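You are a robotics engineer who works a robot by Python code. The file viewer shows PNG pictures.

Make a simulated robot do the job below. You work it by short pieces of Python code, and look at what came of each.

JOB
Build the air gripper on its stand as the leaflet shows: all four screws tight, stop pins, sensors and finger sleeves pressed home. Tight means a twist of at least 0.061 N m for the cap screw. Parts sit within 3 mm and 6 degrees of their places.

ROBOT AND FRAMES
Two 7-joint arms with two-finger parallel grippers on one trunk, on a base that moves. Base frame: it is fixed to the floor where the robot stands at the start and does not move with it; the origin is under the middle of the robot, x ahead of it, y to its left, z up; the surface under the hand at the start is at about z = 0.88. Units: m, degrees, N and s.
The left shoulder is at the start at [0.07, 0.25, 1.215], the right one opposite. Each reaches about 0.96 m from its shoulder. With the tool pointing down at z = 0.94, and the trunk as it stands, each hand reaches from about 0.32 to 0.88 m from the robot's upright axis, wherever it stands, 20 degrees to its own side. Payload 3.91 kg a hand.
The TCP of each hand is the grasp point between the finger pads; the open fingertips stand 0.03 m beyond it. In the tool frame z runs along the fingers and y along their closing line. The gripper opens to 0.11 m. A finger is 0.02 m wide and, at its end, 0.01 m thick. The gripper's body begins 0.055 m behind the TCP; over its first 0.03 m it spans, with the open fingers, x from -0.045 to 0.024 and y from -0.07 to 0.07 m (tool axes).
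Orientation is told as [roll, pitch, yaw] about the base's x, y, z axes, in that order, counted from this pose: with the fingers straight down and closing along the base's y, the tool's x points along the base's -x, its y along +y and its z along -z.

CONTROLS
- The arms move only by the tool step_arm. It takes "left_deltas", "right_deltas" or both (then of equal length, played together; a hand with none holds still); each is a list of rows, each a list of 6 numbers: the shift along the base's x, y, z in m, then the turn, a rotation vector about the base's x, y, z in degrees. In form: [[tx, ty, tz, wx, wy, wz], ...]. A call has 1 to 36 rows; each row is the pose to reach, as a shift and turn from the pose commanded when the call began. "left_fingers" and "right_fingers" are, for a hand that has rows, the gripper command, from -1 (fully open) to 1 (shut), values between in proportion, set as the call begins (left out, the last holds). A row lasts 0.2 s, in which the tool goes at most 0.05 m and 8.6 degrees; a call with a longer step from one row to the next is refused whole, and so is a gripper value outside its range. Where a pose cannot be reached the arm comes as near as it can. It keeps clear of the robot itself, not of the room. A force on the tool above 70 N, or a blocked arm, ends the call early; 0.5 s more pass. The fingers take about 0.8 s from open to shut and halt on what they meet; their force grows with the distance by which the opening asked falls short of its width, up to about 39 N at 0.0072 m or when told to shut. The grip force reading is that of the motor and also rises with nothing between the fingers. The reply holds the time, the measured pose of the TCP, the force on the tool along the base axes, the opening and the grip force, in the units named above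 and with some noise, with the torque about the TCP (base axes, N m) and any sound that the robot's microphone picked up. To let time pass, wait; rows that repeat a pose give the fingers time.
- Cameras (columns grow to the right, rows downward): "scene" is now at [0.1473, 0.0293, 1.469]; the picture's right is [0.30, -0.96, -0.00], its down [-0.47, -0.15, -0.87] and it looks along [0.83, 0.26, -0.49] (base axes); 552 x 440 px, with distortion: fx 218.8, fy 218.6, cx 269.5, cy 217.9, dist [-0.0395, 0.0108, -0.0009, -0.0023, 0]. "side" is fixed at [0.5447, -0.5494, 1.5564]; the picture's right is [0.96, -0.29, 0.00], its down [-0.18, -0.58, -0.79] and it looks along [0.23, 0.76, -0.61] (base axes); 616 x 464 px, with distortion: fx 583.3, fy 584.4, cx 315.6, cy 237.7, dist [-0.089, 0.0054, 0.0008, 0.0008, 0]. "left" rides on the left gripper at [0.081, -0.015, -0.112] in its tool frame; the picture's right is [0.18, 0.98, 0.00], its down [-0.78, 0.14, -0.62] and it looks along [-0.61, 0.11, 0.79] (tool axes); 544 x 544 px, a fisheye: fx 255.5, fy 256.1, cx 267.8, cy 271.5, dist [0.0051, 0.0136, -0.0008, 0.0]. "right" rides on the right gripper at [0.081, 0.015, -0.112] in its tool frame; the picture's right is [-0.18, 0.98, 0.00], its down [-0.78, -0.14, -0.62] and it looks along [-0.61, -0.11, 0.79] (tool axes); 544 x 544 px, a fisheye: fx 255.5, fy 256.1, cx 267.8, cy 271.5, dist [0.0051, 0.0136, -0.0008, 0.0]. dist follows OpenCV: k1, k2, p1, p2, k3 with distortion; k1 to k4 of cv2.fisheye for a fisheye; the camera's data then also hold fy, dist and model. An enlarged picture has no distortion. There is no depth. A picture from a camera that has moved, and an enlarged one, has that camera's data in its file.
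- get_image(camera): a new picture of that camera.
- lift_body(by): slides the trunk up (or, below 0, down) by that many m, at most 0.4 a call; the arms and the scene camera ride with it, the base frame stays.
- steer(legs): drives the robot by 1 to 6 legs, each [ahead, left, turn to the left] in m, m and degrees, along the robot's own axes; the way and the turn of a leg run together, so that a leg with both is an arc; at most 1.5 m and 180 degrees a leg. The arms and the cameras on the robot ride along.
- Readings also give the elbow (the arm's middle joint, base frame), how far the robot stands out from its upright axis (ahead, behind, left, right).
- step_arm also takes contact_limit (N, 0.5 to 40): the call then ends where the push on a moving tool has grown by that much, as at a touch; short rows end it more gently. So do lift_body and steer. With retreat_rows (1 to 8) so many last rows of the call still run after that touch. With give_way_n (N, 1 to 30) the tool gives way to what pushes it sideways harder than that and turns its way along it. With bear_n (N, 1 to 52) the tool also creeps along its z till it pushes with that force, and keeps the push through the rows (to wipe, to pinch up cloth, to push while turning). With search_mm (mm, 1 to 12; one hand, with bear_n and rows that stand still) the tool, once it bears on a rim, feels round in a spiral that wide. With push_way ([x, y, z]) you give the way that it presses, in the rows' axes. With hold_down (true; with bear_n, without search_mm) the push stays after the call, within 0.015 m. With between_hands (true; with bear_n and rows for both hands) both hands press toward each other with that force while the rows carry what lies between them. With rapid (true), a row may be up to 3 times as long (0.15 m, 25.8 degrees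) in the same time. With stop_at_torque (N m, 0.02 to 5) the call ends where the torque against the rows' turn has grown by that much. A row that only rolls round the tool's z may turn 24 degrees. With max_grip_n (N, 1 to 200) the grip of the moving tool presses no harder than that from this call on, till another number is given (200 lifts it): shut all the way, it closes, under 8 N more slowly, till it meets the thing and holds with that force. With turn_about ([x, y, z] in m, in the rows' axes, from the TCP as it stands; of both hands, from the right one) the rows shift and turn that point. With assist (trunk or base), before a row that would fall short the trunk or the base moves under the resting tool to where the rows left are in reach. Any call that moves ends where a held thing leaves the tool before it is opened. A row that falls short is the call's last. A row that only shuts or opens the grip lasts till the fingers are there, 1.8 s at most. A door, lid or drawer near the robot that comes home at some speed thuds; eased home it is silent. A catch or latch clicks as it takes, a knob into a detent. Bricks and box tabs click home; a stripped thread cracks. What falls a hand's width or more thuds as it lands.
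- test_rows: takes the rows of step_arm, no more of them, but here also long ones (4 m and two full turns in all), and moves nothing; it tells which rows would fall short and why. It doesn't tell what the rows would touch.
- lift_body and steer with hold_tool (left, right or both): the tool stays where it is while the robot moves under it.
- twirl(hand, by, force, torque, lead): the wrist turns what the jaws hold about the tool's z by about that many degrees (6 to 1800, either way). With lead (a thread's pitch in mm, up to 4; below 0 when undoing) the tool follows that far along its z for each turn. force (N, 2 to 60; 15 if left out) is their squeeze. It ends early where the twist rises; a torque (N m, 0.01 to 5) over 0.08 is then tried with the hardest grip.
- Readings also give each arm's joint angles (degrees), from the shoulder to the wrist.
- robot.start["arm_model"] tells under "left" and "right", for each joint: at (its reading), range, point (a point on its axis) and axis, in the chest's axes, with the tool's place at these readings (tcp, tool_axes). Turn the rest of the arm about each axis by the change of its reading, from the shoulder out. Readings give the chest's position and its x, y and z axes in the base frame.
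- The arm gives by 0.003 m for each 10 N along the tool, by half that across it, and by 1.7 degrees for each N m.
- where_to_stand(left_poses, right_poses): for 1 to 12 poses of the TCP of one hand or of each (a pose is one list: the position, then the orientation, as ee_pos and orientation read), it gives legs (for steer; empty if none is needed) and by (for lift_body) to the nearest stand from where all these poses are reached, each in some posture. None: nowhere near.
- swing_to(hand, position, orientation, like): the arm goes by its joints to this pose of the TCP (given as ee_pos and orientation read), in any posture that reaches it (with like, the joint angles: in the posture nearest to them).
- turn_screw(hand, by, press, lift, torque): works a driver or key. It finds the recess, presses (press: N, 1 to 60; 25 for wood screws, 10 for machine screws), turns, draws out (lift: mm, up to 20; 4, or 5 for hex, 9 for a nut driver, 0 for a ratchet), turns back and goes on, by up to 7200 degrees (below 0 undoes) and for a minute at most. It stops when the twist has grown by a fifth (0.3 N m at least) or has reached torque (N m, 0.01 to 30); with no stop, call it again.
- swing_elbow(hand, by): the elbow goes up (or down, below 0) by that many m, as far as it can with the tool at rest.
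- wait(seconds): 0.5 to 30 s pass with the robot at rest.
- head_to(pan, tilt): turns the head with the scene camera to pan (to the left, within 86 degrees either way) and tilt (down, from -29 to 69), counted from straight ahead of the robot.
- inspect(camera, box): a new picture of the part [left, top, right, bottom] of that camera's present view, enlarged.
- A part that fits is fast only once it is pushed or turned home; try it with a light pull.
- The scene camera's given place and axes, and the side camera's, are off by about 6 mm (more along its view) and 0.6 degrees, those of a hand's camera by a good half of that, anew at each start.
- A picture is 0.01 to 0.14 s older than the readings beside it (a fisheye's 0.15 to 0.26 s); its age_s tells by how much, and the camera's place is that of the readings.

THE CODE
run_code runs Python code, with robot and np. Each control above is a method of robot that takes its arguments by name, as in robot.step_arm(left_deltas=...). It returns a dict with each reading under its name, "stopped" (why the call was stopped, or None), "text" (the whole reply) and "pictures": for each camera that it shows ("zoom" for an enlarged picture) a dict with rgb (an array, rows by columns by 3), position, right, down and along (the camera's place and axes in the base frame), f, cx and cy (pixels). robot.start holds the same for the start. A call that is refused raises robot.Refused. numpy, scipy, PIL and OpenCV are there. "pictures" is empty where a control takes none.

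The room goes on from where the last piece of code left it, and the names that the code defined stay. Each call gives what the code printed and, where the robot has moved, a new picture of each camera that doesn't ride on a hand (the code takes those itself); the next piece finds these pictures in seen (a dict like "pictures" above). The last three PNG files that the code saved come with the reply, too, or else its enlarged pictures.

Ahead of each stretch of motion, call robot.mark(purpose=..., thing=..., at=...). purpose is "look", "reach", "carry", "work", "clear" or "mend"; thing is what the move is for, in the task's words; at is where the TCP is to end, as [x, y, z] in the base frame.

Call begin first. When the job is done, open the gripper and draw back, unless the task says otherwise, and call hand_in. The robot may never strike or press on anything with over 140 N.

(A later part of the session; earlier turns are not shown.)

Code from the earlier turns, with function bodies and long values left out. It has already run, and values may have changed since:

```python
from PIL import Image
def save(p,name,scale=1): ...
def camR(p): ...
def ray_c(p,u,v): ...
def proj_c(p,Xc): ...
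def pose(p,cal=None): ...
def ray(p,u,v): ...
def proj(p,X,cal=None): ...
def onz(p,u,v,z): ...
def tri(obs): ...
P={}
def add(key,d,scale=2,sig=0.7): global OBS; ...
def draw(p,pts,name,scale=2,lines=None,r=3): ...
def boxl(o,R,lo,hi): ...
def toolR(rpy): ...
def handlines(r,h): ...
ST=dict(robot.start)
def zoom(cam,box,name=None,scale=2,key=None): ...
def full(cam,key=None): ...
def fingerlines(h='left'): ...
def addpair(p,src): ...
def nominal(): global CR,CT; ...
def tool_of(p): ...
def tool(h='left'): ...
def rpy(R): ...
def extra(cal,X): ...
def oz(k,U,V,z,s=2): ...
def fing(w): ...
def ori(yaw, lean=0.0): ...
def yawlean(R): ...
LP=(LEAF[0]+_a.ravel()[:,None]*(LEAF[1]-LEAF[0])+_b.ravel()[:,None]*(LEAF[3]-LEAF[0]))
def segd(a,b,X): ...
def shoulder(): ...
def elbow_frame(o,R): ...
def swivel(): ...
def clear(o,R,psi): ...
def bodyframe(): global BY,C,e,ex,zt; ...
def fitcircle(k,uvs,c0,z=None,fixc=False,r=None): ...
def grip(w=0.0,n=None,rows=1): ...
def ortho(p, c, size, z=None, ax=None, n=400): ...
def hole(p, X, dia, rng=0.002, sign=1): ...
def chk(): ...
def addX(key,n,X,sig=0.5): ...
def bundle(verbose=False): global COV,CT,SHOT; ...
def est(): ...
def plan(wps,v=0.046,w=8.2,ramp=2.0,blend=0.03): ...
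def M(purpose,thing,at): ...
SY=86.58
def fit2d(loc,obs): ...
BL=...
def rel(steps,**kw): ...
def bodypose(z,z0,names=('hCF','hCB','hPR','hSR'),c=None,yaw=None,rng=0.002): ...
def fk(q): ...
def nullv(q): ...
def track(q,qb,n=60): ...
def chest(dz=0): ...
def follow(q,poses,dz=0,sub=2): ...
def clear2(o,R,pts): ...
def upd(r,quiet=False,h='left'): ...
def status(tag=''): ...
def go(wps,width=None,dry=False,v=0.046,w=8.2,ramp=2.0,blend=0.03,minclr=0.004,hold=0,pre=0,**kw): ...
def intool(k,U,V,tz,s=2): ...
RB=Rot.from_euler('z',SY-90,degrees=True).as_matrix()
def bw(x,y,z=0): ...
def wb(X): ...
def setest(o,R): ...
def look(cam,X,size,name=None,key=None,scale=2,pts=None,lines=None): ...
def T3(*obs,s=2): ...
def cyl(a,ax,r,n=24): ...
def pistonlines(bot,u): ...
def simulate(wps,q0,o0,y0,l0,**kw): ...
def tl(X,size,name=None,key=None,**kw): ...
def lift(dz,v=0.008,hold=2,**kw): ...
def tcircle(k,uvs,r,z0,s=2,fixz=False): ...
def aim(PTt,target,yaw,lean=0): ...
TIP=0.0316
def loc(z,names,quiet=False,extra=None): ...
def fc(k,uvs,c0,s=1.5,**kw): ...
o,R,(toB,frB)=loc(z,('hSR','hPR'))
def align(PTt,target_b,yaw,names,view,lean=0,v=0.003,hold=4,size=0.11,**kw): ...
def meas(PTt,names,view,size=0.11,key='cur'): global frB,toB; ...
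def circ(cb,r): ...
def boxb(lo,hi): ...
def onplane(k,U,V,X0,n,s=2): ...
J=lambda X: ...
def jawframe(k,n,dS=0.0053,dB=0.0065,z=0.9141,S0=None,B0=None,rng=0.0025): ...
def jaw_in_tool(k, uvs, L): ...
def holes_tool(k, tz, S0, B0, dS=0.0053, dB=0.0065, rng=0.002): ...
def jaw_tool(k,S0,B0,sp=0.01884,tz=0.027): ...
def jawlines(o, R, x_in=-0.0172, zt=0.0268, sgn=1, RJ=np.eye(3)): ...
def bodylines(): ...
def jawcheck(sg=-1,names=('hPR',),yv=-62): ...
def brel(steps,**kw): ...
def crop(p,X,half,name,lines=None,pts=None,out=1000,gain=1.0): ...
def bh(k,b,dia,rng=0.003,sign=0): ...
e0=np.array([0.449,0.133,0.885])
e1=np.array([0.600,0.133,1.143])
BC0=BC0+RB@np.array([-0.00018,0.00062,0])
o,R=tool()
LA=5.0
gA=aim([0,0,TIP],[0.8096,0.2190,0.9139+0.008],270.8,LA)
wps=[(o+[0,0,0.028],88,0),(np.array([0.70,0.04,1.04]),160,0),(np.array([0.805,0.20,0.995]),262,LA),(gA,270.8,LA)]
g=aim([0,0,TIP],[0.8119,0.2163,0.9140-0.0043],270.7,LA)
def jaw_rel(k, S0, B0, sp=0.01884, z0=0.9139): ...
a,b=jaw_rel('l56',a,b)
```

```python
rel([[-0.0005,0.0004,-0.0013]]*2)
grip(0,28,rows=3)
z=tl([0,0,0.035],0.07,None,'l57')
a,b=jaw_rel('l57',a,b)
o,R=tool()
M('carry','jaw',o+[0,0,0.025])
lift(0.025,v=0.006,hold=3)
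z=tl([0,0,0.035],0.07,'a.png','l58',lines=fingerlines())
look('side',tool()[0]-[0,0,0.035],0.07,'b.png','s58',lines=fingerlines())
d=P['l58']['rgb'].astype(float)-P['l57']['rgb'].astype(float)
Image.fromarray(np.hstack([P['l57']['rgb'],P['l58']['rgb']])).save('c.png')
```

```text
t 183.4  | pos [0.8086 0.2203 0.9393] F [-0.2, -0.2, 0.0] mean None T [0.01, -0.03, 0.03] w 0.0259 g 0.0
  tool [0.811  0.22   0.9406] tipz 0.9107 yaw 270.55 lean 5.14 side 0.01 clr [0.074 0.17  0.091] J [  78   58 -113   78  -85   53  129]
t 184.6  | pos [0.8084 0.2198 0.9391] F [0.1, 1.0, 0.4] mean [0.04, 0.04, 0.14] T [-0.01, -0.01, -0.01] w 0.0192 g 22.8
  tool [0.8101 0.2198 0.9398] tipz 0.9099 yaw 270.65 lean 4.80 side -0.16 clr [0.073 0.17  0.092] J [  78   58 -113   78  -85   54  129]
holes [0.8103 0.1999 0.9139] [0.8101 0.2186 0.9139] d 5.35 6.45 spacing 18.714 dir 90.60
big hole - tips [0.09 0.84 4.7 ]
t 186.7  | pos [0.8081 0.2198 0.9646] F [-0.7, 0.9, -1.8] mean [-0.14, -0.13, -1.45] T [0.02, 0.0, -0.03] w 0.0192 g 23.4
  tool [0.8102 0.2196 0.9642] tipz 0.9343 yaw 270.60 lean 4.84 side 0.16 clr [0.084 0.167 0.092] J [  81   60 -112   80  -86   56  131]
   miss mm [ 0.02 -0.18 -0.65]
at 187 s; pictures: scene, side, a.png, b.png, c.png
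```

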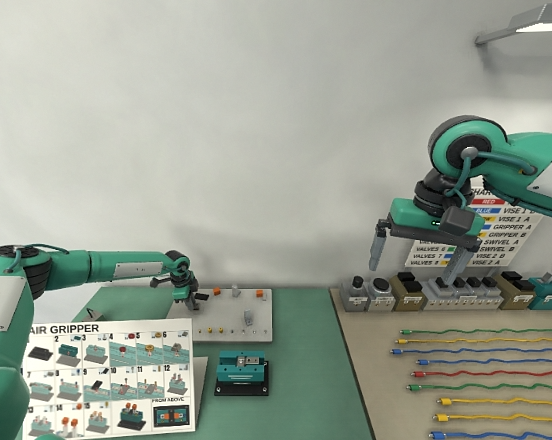

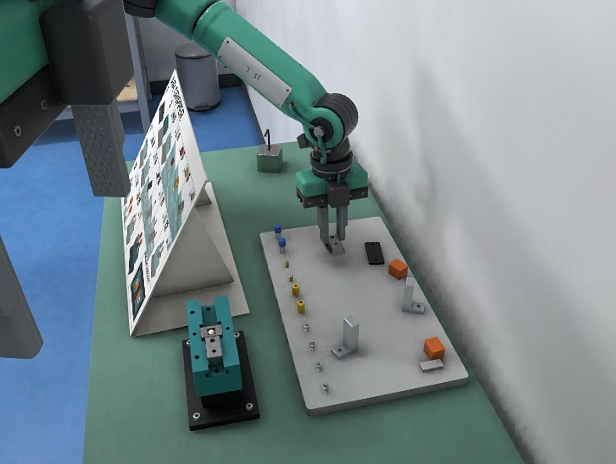

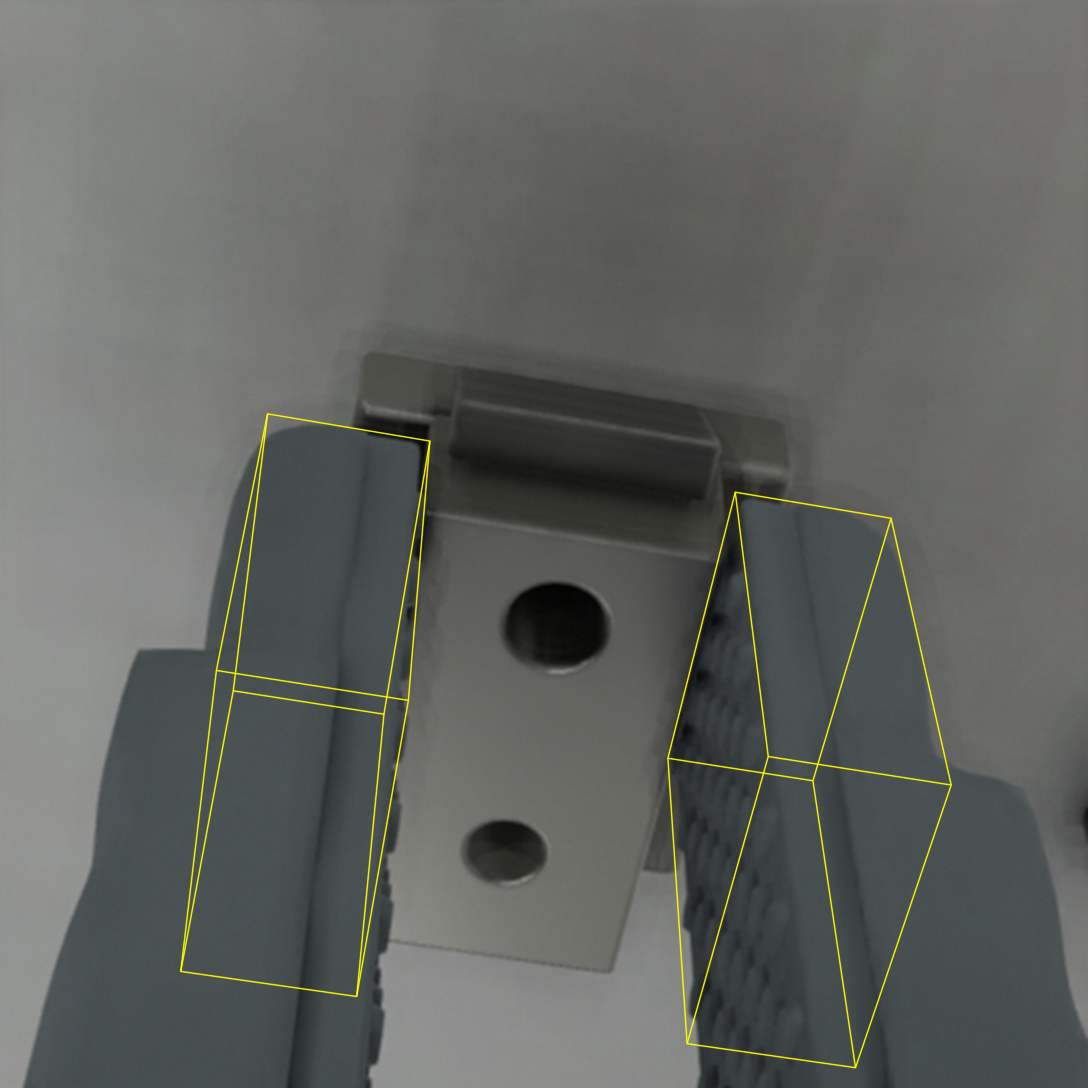

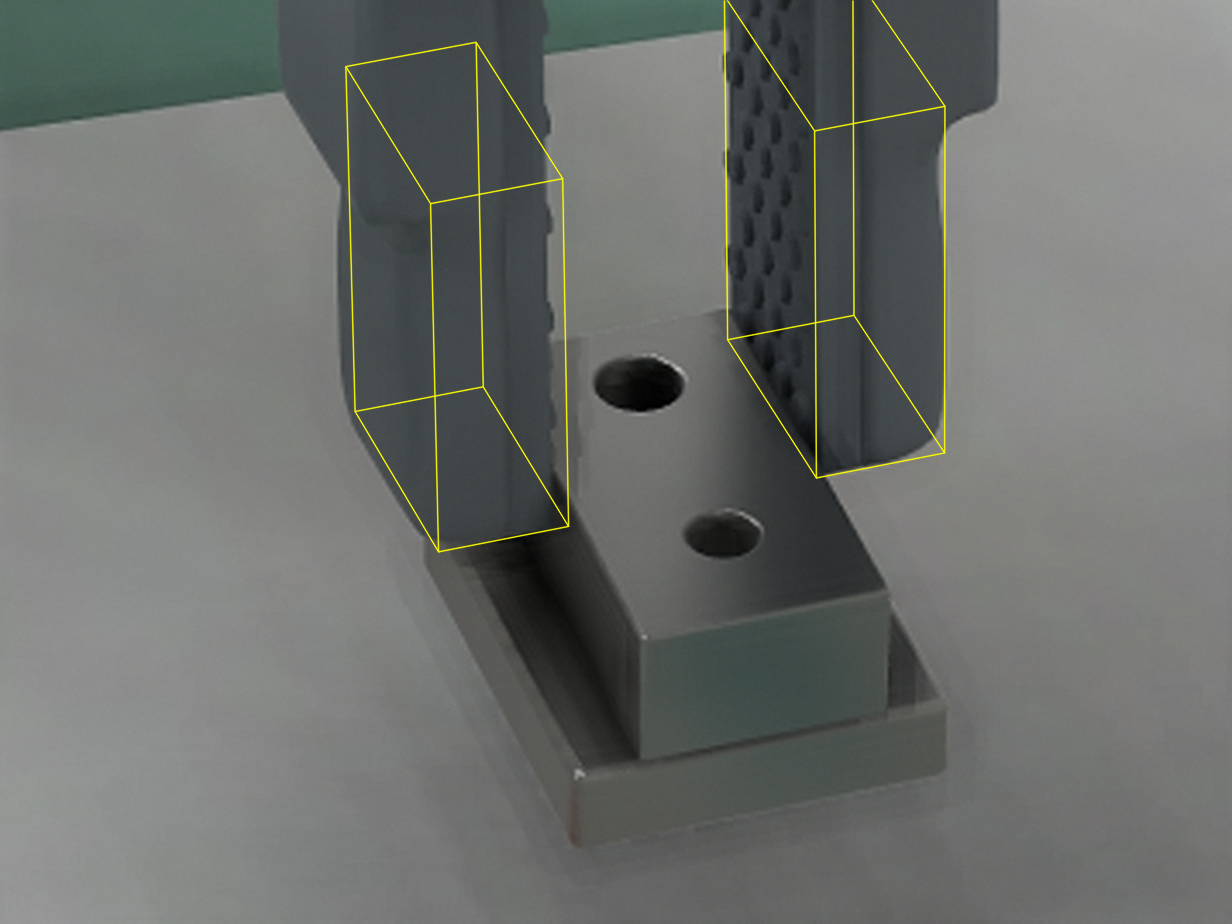

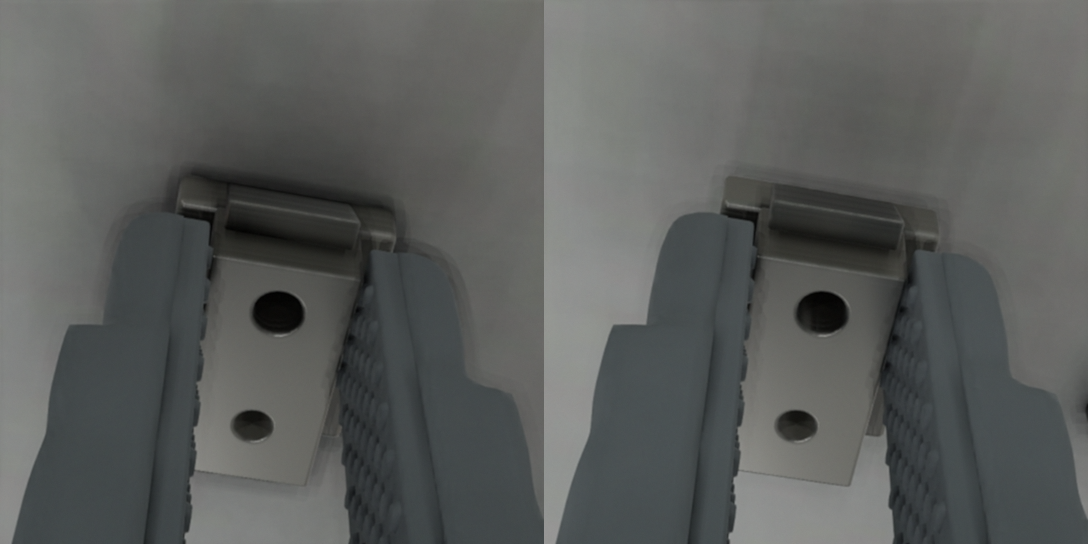

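```python
o7,R7=tool_of(P['l57']); ey=(b-a)/np.linalg.norm(b-a)
JT=R7.T@(b+0.0068*ey-o7); RJ=R7.T@np.c_[-ey,np.cross([0,0,-1],-ey),[0,0,-1]]
LA=4.8; print(JT,RJ)
def jawl(o,R):
    L=boxl(np.zeros(3),np.eye(3),[0,-.0095,0],[.0352,.0095,.0116])+boxl(np.zeros(3),np.eye(3),[0,-.0146,.0116],[.0352,.0146,.0186])
    return [((np.array(l)@RJ.T)+JT)@R.T+o for l in L]
tg=aim(JT,bw(0,67.5,23),SY,LA)
M('carry','jaw',tg)
wps=[(np.array([0.79,0.17,1.01]),235,LA),(np.array([0.70,0.065,1.04]),130,LA),(aim(JT,bw(45,62,30),SY,LA),SY,LA),(tg,SY,LA)]
rows,poses,q=plan(wps,0.022,6.8,3,[0.04,0.04,0.02]); 
f=follow(ST['left_joint angles'],poses); print(len(rows)); print(np.array([clear2(p,R,ff[1]) for (p,R),ff in zip(poses,f)])[-14:].round(3))
```

```text
[0.0072 0.0001 0.0263] [[-0.9965  0.0011  0.0836]
 [-0.0009 -1.      0.0028]
 [ 0.0836  0.0027  0.9965]]
32
[[0.101 0.09  0.112 0.53 ]
 [0.098 0.085 0.121 0.524]
 [0.095 0.079 0.133 0.517]
 [0.091 0.072 0.147 0.51 ]
 [0.087 0.065 0.164 0.501]
 [0.082 0.057 0.184 0.491]
 [0.076 0.048 0.206 0.479]
 [0.069 0.037 0.23  0.466]
 [0.063 0.028 0.248 0.453]
 [0.058 0.02  0.266 0.438]
 [0.051 0.011 0.289 0.418]
 [0.048 0.008 0.307 0.403]
 [0.048 0.006 0.318 0.394]
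 [0.048 0.006 0.321 0.391]]
at 187 s; pictures: none, as the robot has not moved
```

```python
go(wps,v=0.022,w=6.8,ramp=3,blend=[0.04,0.04,0.02],hold=5)
b=meas(JT,('hSL','hPL','hCF','hCB'),(0,35,0),size=0.13,key='l59')
o,R=est()
draw(P['l59'],{n:frB(BL[n]*1e3) for n in BL},'a.png',lines=jawl(*tool()))
z=look('scene',bw(0,85,50),0.2,'b.png','c59',lines=jawl(o,R)+bodylines())
```

```text
rows 32 min clr arm/hand/wall [0.048 0.006 0.085] reach 0.614 joint margin [79. 74. 27. 19. 56. 44. 42.]
t 194.0  | pos [0.5728 0.0868 1.0308] F [-0.1, 0.4, -1.8] mean [0.26, -0.12, -1.14] T [-0.06, -0.02, 0.02] w 0.0192 g 23.5
  tool [0.5732 0.0847 1.0304] tipz 1.0005 yaw 86.51 lean 4.68 side 0.16 clr [0.051 0.008 0.322] J [  90   55 -120  125 -109   71    1]
   miss mm [-0.83 -2.56  1.22]
loc: n 4 seen off [-0.25 -2.09  0.54 -0.09] res 0.06 | tips in body [-0.66 74.56 18.98] yaw 86.61 lean 4.68
   PART at [-0.74 66.93 23.69]
at 195 s; pictures: scene, side, a.png, b.png
```

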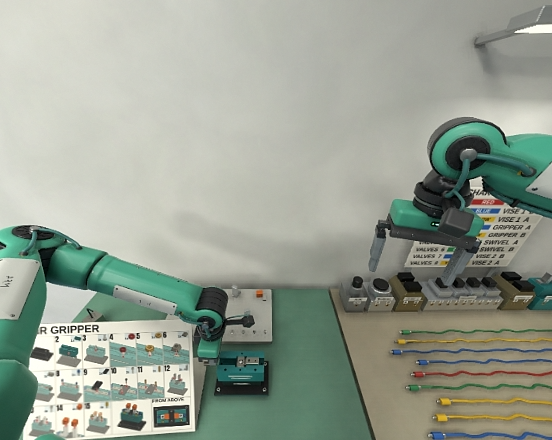

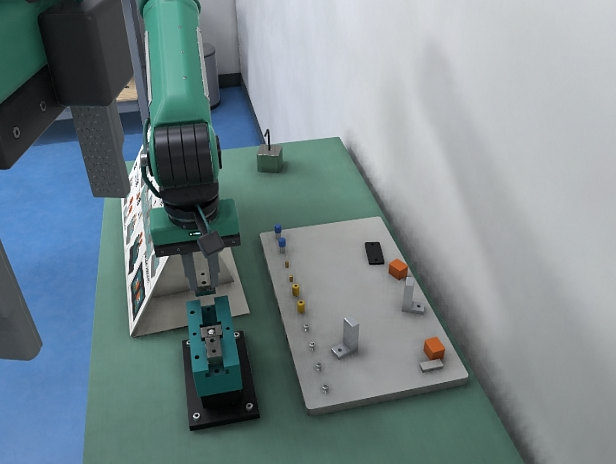

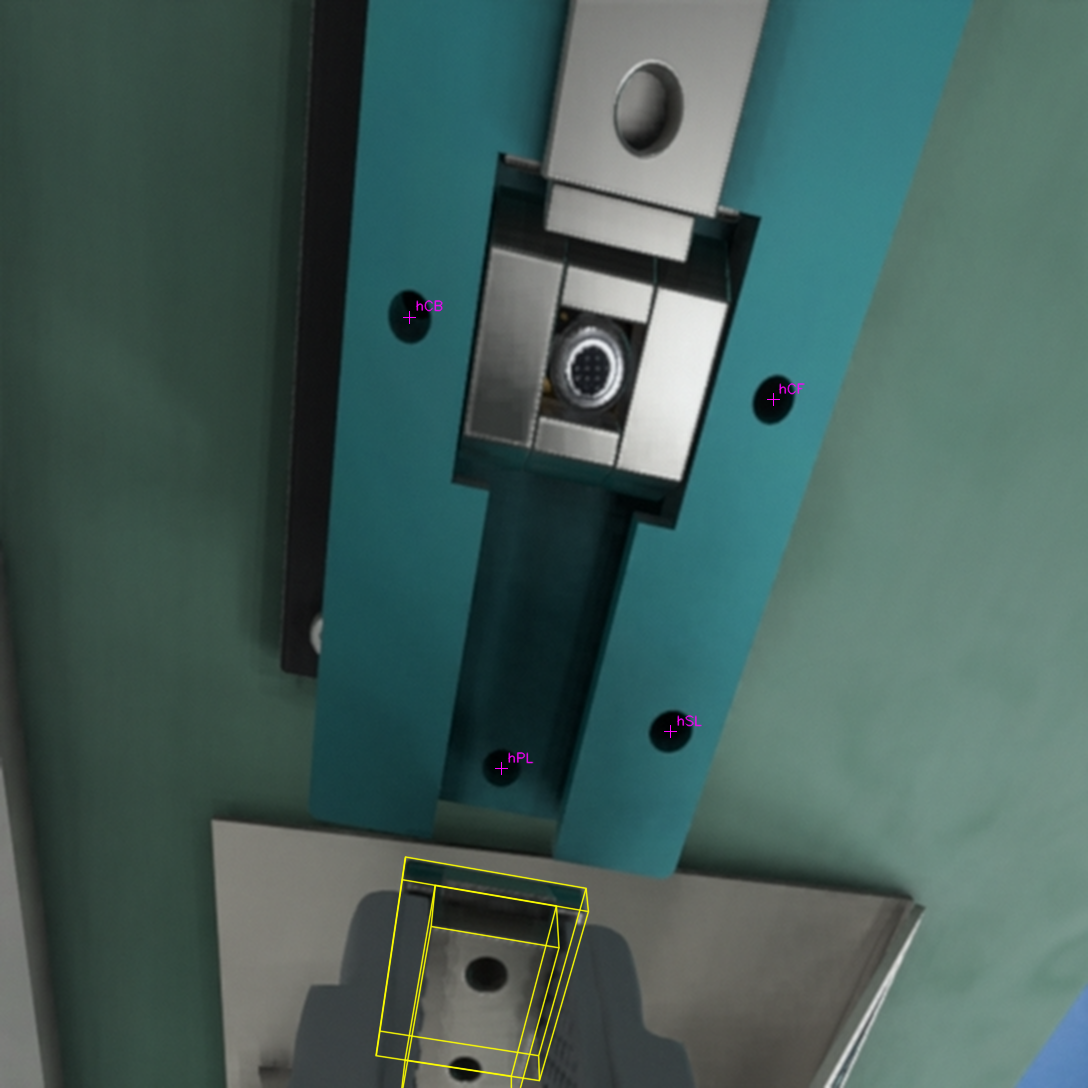

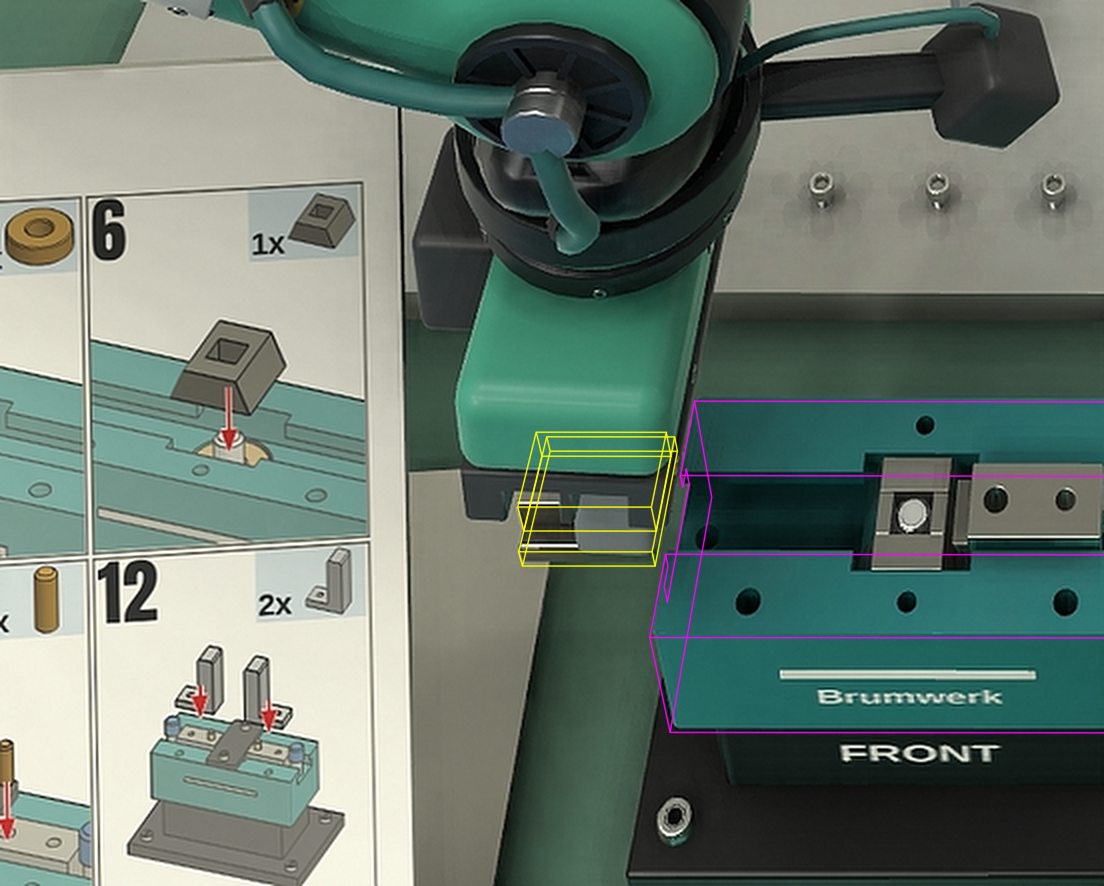

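```python
tg=aim(JT,bw(0,68.3,5.0),SY,LA)
M('carry','jaw',tg)
go([(aim(JT,bw(0,68.5,20),SY,LA),SY,LA),(tg,SY,LA)],v=0.005,hold=5,contact_limit=3,minclr=0.002)
b=meas(JT,('hSL','hPL','hCF','hCB'),(0,35,0),size=0.11,key='l60')
o,R=est()
z=tl([0.005,0,0.035],0.07,'a.png','l60b',lines=jawl(*tool())+[np.array([frB(wb(p)) for p in L[0]]) for L in bodylines()])
z=look('side',bw(0,65,0),0.07,'b.png','s60',lines=jawl(o,R)+bodylines())
```

```text
rows 6 min clr arm/hand/wall [0.033 0.004 0.321] reach 0.4 joint margin [ 81.  77.  26.  19.  53.  45. 171.]
t 196.9  | pos [0.5734 0.0879 1.0129] F [0.4, 0.6, -0.3] mean [0.2, 0.29, -1.16] T [-0.01, 0.03, 0.02] w 0.0192 g 23.2
  tool [0.5732 0.0868 1.0122] tipz 0.9823 yaw 86.68 lean 4.83 side 0.22 clr [0.035 0.006 0.322] J [  87   54 -120  124 -111   69    2]
   miss mm [-0.92 -1.31  0.97]
loc: n 4 seen off [-0.67 -0.48  0.72  0.05] res 0.04 | tips in body [-0.16 75.12  0.55] yaw 86.63 lean 4.83
   PART at [-0.23 67.47  5.24]
at 197 s; pictures: scene, side, a.png, b.png
```

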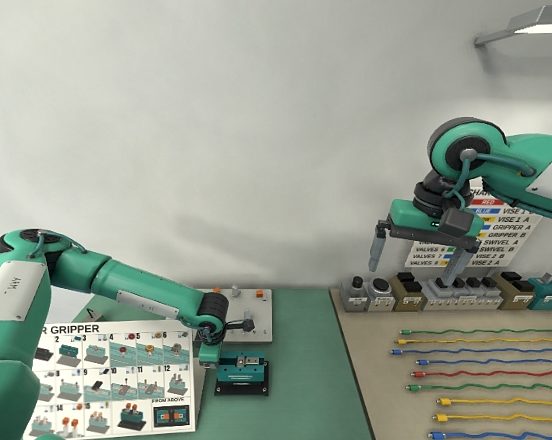

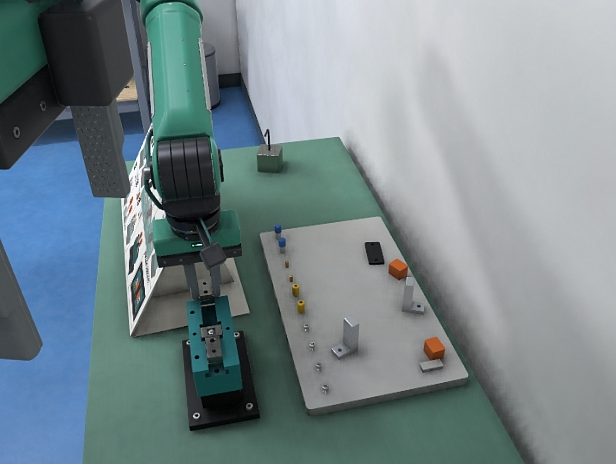

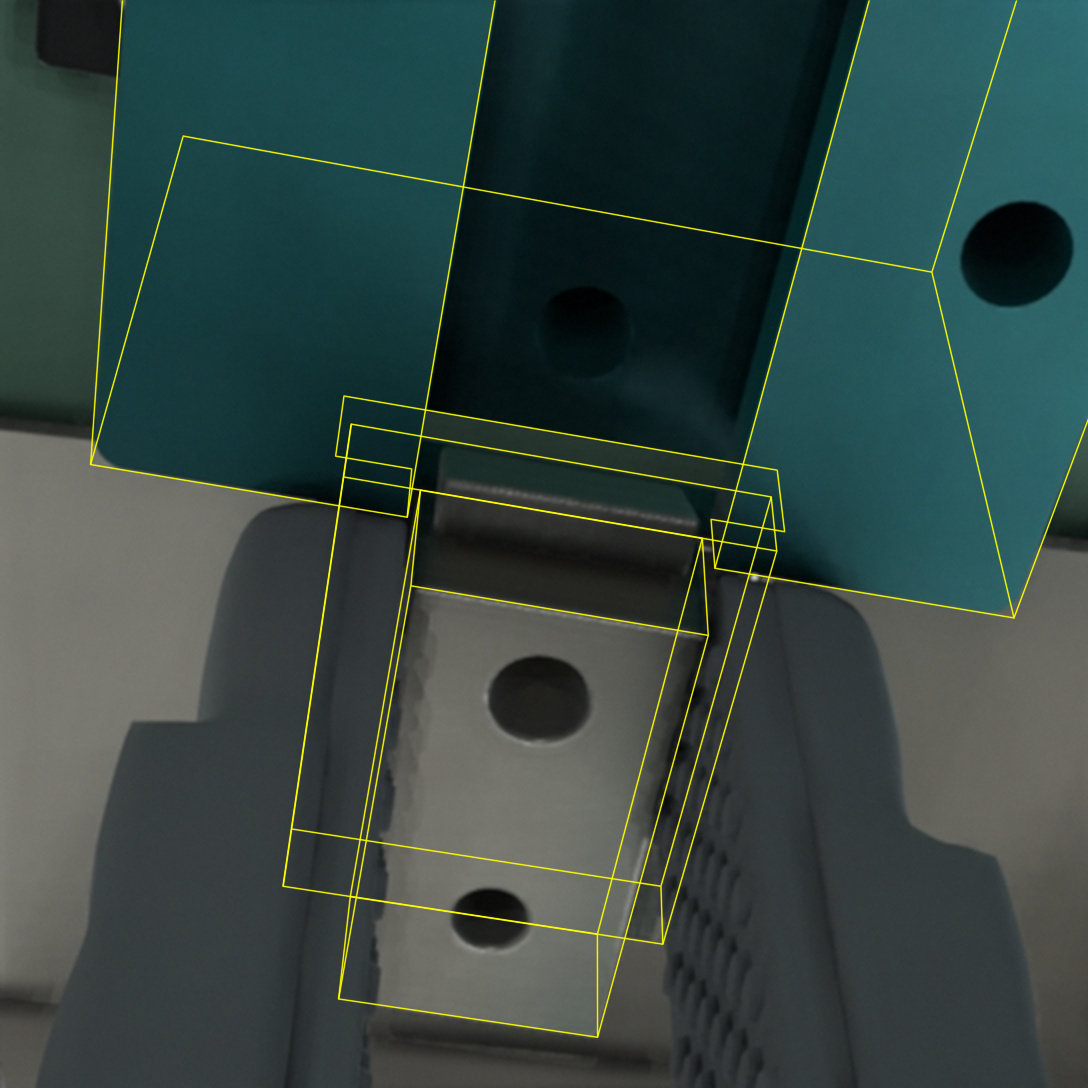

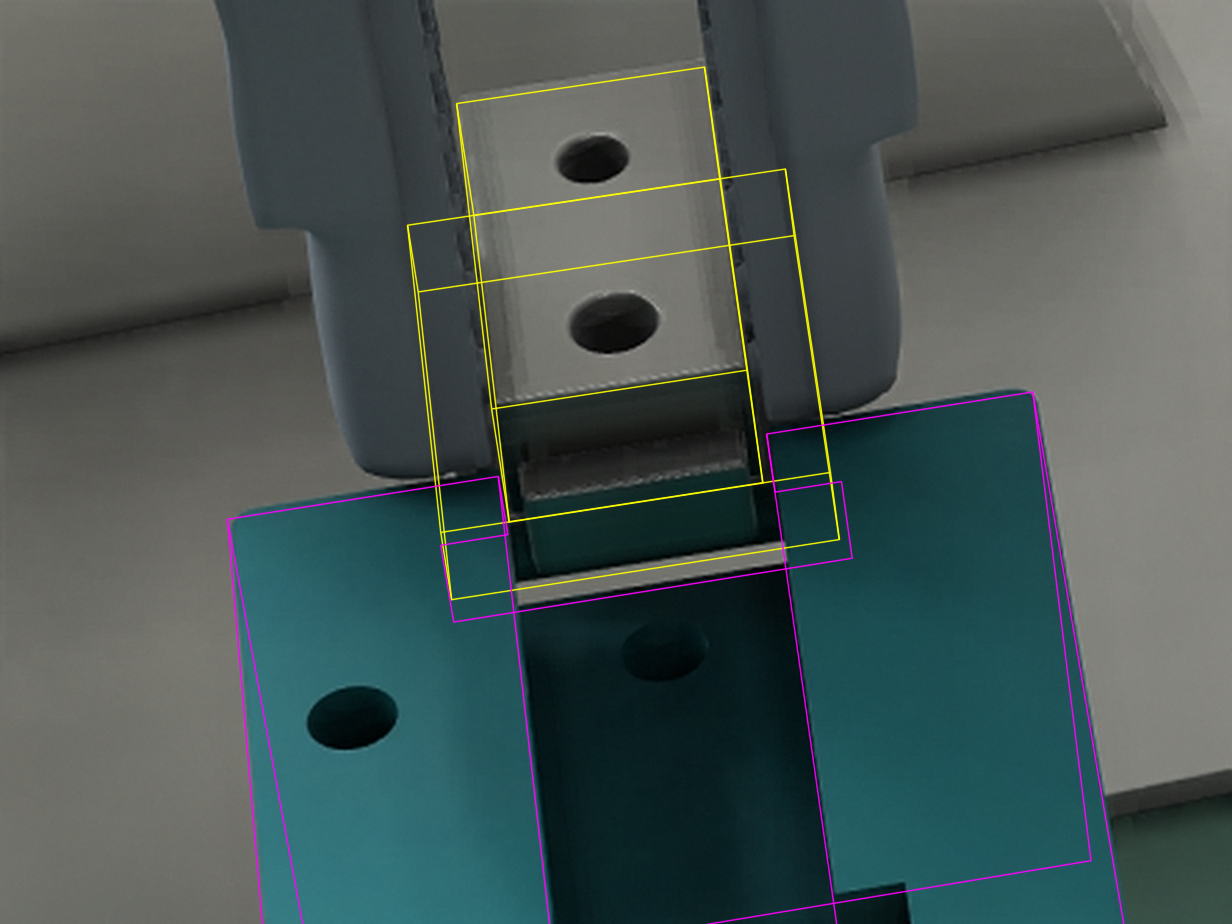

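```python
M('work','jaw',aim(JT,bw(0,56,5.0),SY,LA))
r=brel([[0.2,-0.5,-0.25],[0.2,-1.5,-0.3],[0.2,-2.5,-0.3],[0.2,-4,-0.3],[0.2,-6,-0.3],[0.2,-8.5,-0.3],[0.2,-11,-0.3]]+[[0.2,-11,-0.3]]*3,contact_limit=3)
if r['stopped']: upd(robot.wait(seconds=0.5))
b=meas(JT,('hSL','hCF','hCB'),(0,30,0),size=0.11,key='l61')
o,R=est()
z=look('side',bw(0,60,0),0.07,'b.png','s61',lines=jawl(o,R)+bodylines())
```

```text
t 198.4 STOP stopped in row 5 (left hand): the force on the tool changed by as much as was asked; the commanded pose now li | pos [0.5738 0.0877 1.0125] F [-1.1, -0.3, -1.2] mean None T [-0.03, 0.01, 0.02] w 0.0192 g 23.1
  tool [0.5735 0.0865 1.0118] tipz 0.9819 yaw 86.66 lean 4.80 side 0.21 clr [0.034 0.006 0.322] J [  87   54 -120  124 -111   69    2]
t 198.9  | pos [0.5737 0.0879 1.0125] F [0.7, 0.3, -0.9] mean [0.03, -0.15, -1.18] T [0.01, 0.01, -0.01] w 0.0192 g 23.3
loc: n 3 seen off [-0.66 -0.83  0.74  0.06] res 0.03 | tips in body [ 0.13 75.45  0.12] yaw 86.61 lean 4.81
   PART at [ 0.06 67.81  4.81]
at 199 s; pictures: scene, side, b.png
```

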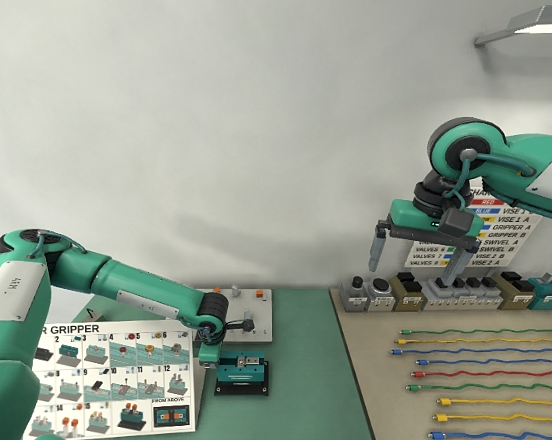

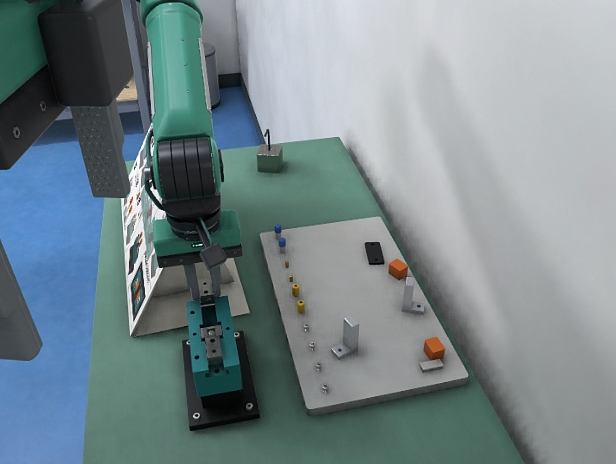

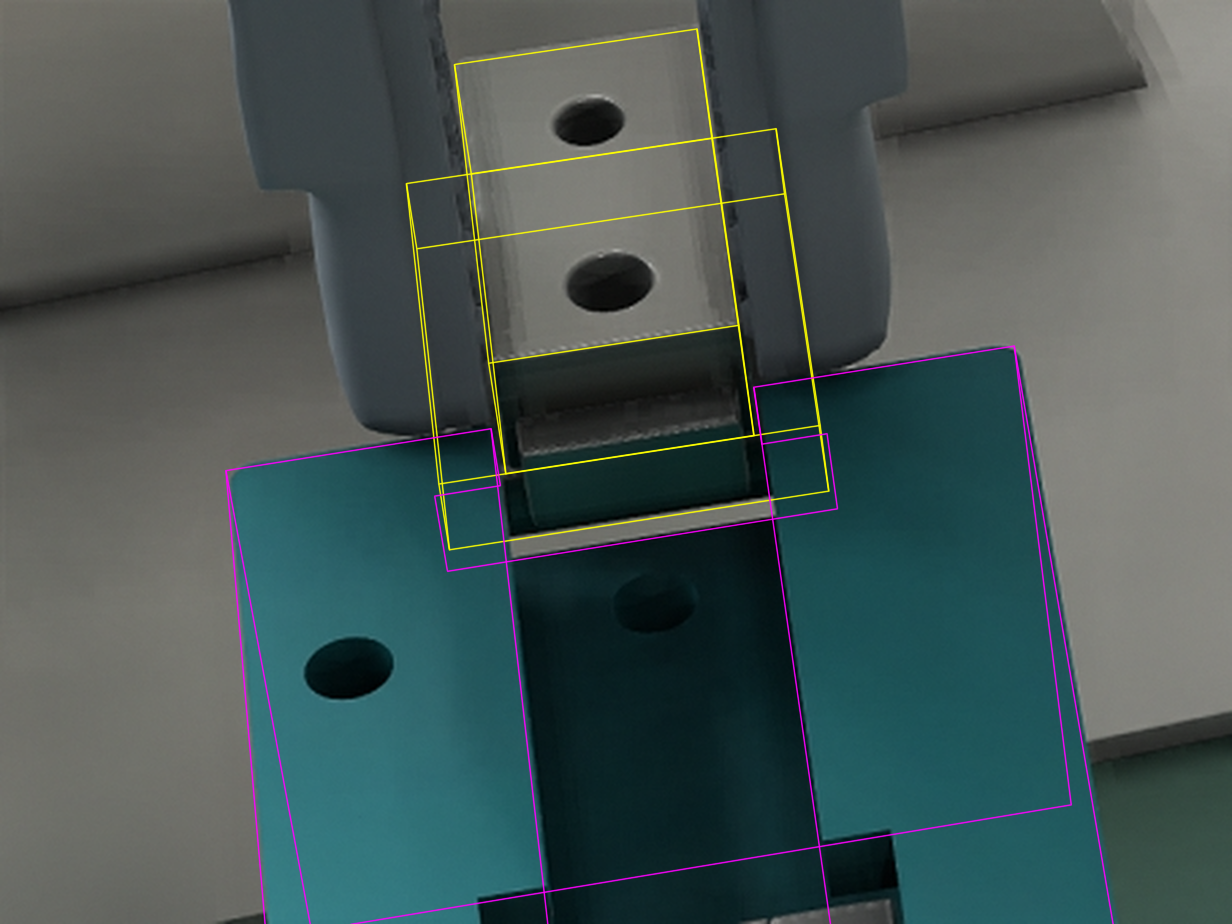

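```python
r=brel([[0,0.2,0.3],[0,0.2,0.5],[0,-0.5,0.5],[0,-1.5,0.5],[0,-2.5,0.5],[0,-4,0.5],[0,-6,0.5],[0,-8.5,0.5],[0,-11,0.5]]+[[0,-11,0.5]]*3,contact_limit=3)
if r['stopped']: upd(robot.wait(seconds=0.5))
b=meas(JT,('hSL','hCF','hCB'),(0,30,0),size=0.11,key='l61')
o,R=est()
z=look('side',bw(0,60,0),0.07,'b.png','s61',lines=jawl(o,R)+bodylines())
```

```text
t 200.7 STOP stopped in row 7 (left hand): the force on the tool changed by as much as was asked; the commanded pose now li | pos [0.5741 0.0859 1.0134] F [0.8, 0.9, -0.3] mean None T [0.0, 0.03, 0.01] w 0.0192 g 23.1
  tool [0.5752 0.0833 1.0122] tipz 0.9823 yaw 86.53 lean 4.80 side 0.16 clr [0.035 0.009 0.32 ] J [  87   54 -120  123 -110   69    2]
t 201.2  | pos [0.574  0.0859 1.0134] F [0.1, -0.2, -1.2] mean [0.13, -0.12, -1.27] T [0.0, -0.01, -0.01] w 0.0192 g 23.2
loc: n 3 seen off [ 0.27 -2.19  0.03 -0.04] res 0.03 | tips in body [ 0.81 73.3   1.26] yaw 86.58 lean 4.78
   PART at [ 0.73 65.66  5.96]
at 201 s; pictures: scene, side, b.png
```

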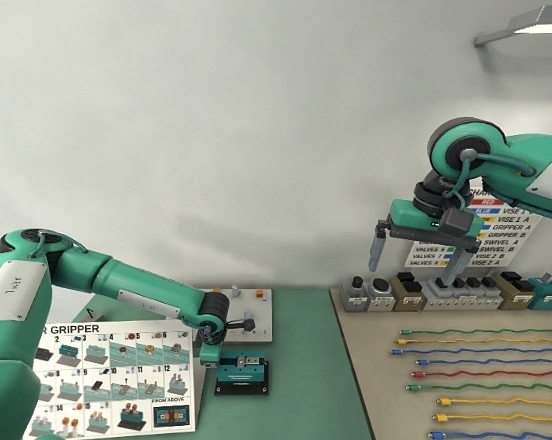

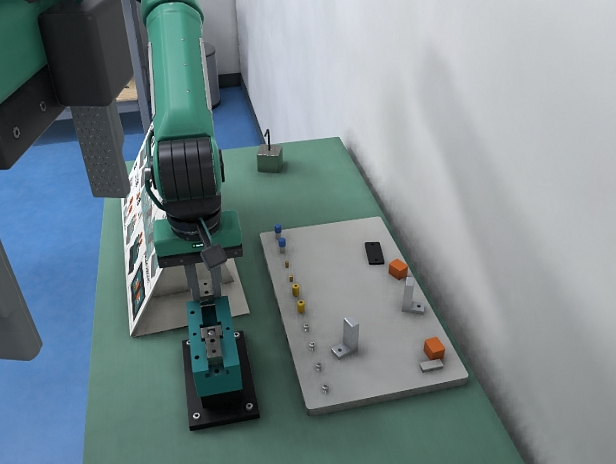

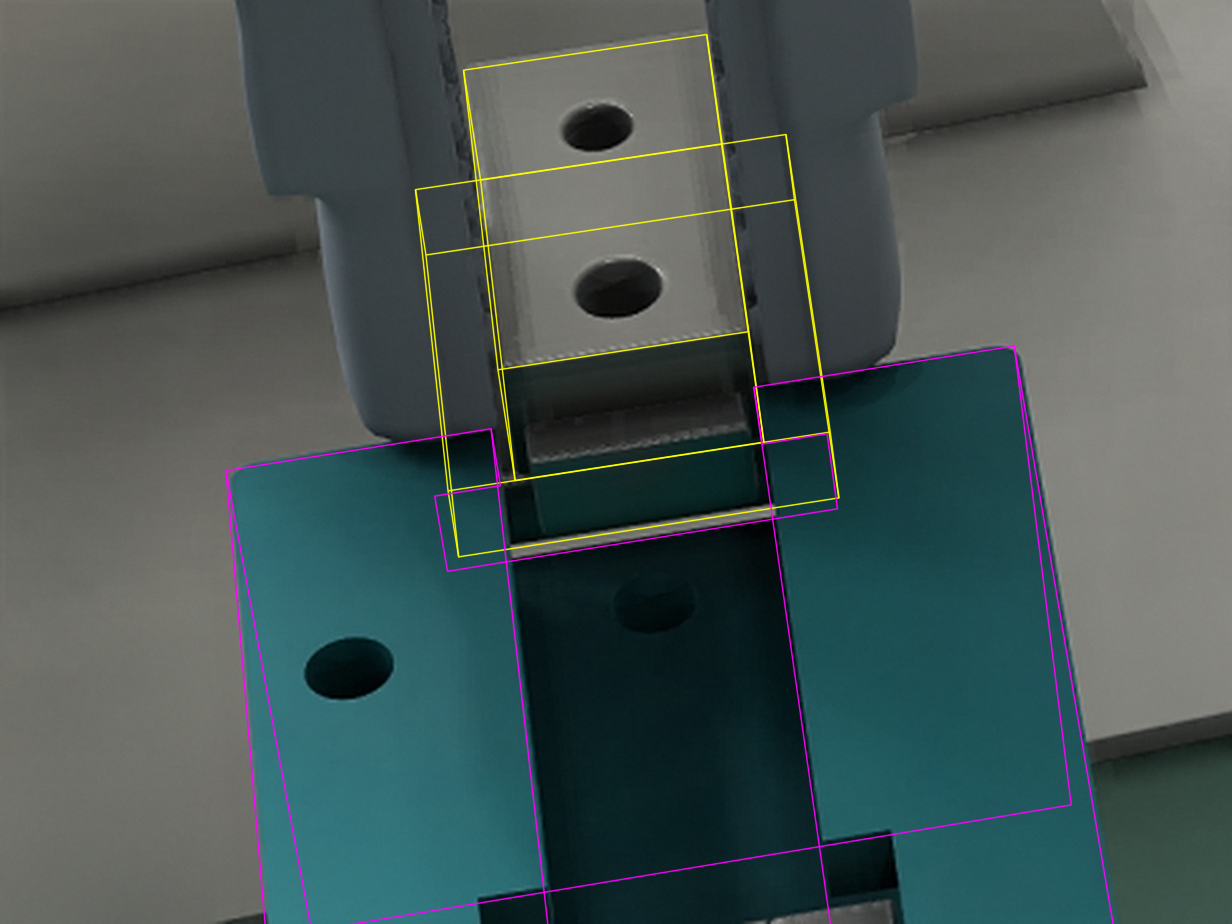

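```python
M('work','jaw',aim(JT,bw(0,15.2,5.0),SY,LA))
r=brel([[-0.3,0,-0.4],[-0.6,0,-0.8],[-0.8,0,-1.0],[-1.0,0,-1.0],[-1.0,0,-1.0],[-0.8,0,-0.9]],bear_n=2.5,push_way=[float(-a) for a in RB[:,1]])
upd(robot.wait(seconds=0.5))
b=meas(JT,('hSL','hCF','hCB'),(0,25,0),size=0.11,key='l62')
o,R=est()
z=look('side',o+R@JT,0.09,'b.png','s62',lines=jawl(o,R)+bodylines())
```

```text
t 202.8  | pos [0.5739 0.0809 1.0135] F [-0.2, 0.2, 0.3] mean None T [-0.06, -0.01, 0.0] w 0.0192 g 23.1
  tool [0.5742 0.0814 1.012 ] tipz 0.9821 yaw 86.58 lean 4.82 side 0.17 clr [0.036 0.011 0.321] J [  87   53 -120  123 -110   69    2]
t 203.3  | pos [0.5739 0.0808 1.0134] F [-0.8, 0.1, -0.3] mean [-0.63, 0.29, 0.07] T [-0.02, -0.01, 0.03] w 0.0192 g 23.0
loc: n 3 seen off [ 0.58 -0.46  0.36 -0.01] res 0.03 | tips in body [-0.09 69.64  0.86] yaw 86.58 lean 4.80
   PART at [-0.17 62.    5.55]
at 203 s; pictures: scene, side, b.png
```

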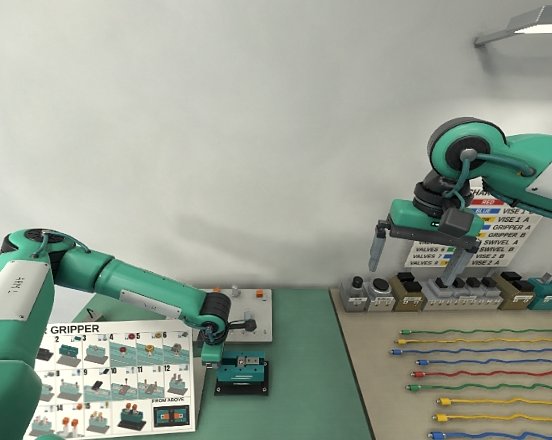

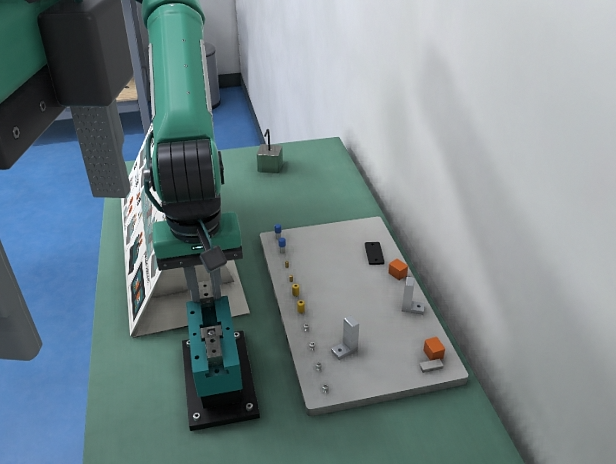

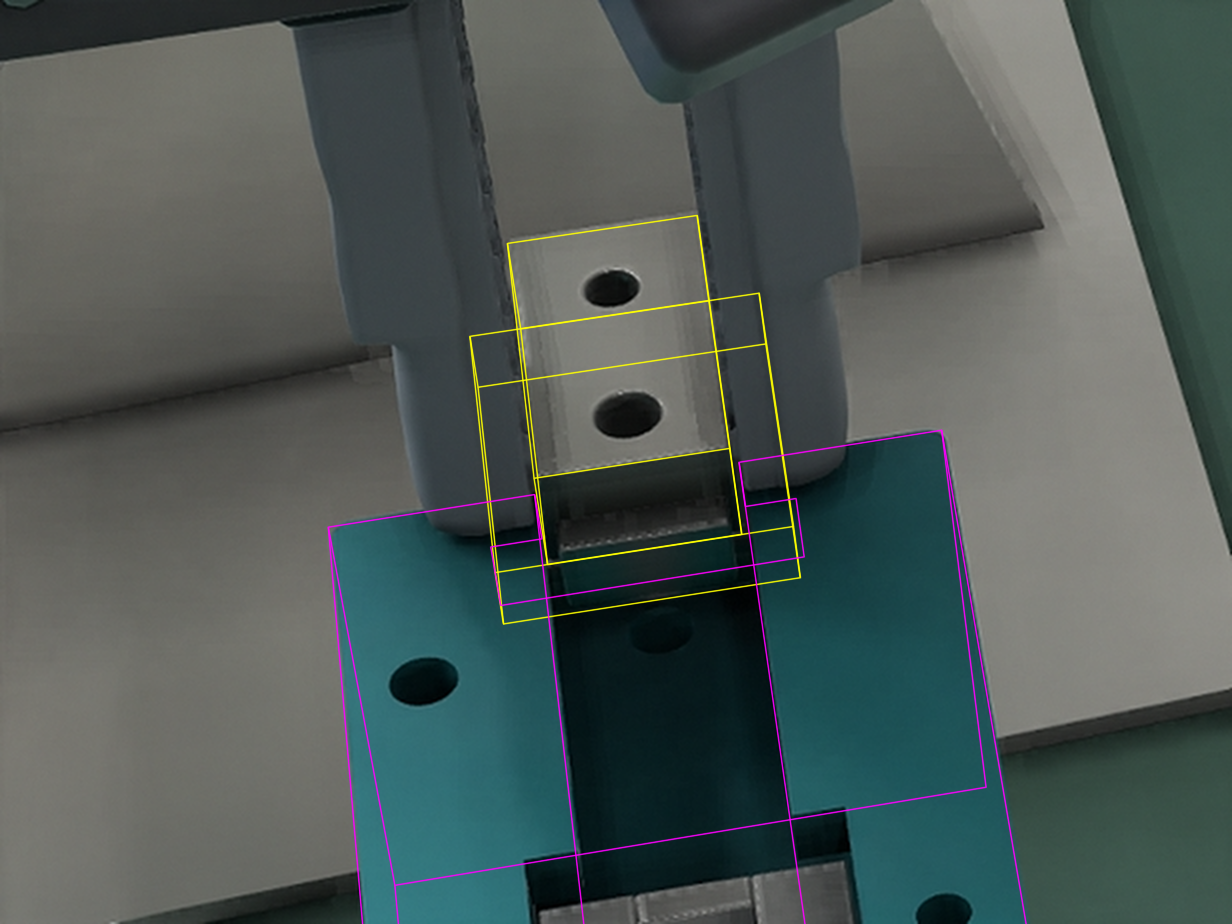

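```python
D=62.0-15.4
s=[1.5,4,8,12.5,17,21.5,26,30.5,35,39,42.5,45,D]
r=brel([[0,-a,0.2] for a in s]+[[0,-D,0.2]]*4,contact_limit=7)
if r['stopped']: upd(robot.wait(seconds=0.5))
b=meas(JT,('hSR','hCF','hCB'),(0,-5,0),size=0.12,key='l63')
o,R=est()
draw(P['l63'],{n:frB(BL[n]*1e3) for n in BL},'a.png',lines=jawl(*tool()))
z=look('side',bw(0,0,0),0.12,'b.png','s63',lines=jawl(o,R)+bodylines())
```

```text
t 207.4  | pos [0.5698 0.0362 1.0124] F [-1.7, -2.5, 1.3] mean [-0.28, 0.24, -0.46] T [-0.07, -0.03, -0.04] w 0.0192 g 23.4
  tool [0.5713 0.0352 1.0114] tipz 0.9815 yaw 86.66 lean 4.70 side -0.00 clr [0.053 0.057 0.321] J [  86   46 -117  121 -109   71    6]
loc: n 3 seen off [ 0.59 -0.51 -0.19  0.07] res 0.06 | tips in body [-0.14 23.44  0.71] yaw 86.59 lean 4.70
   PART at [-0.24 15.8   5.42]
at 207 s; pictures: scene, side, a.png, b.png
```

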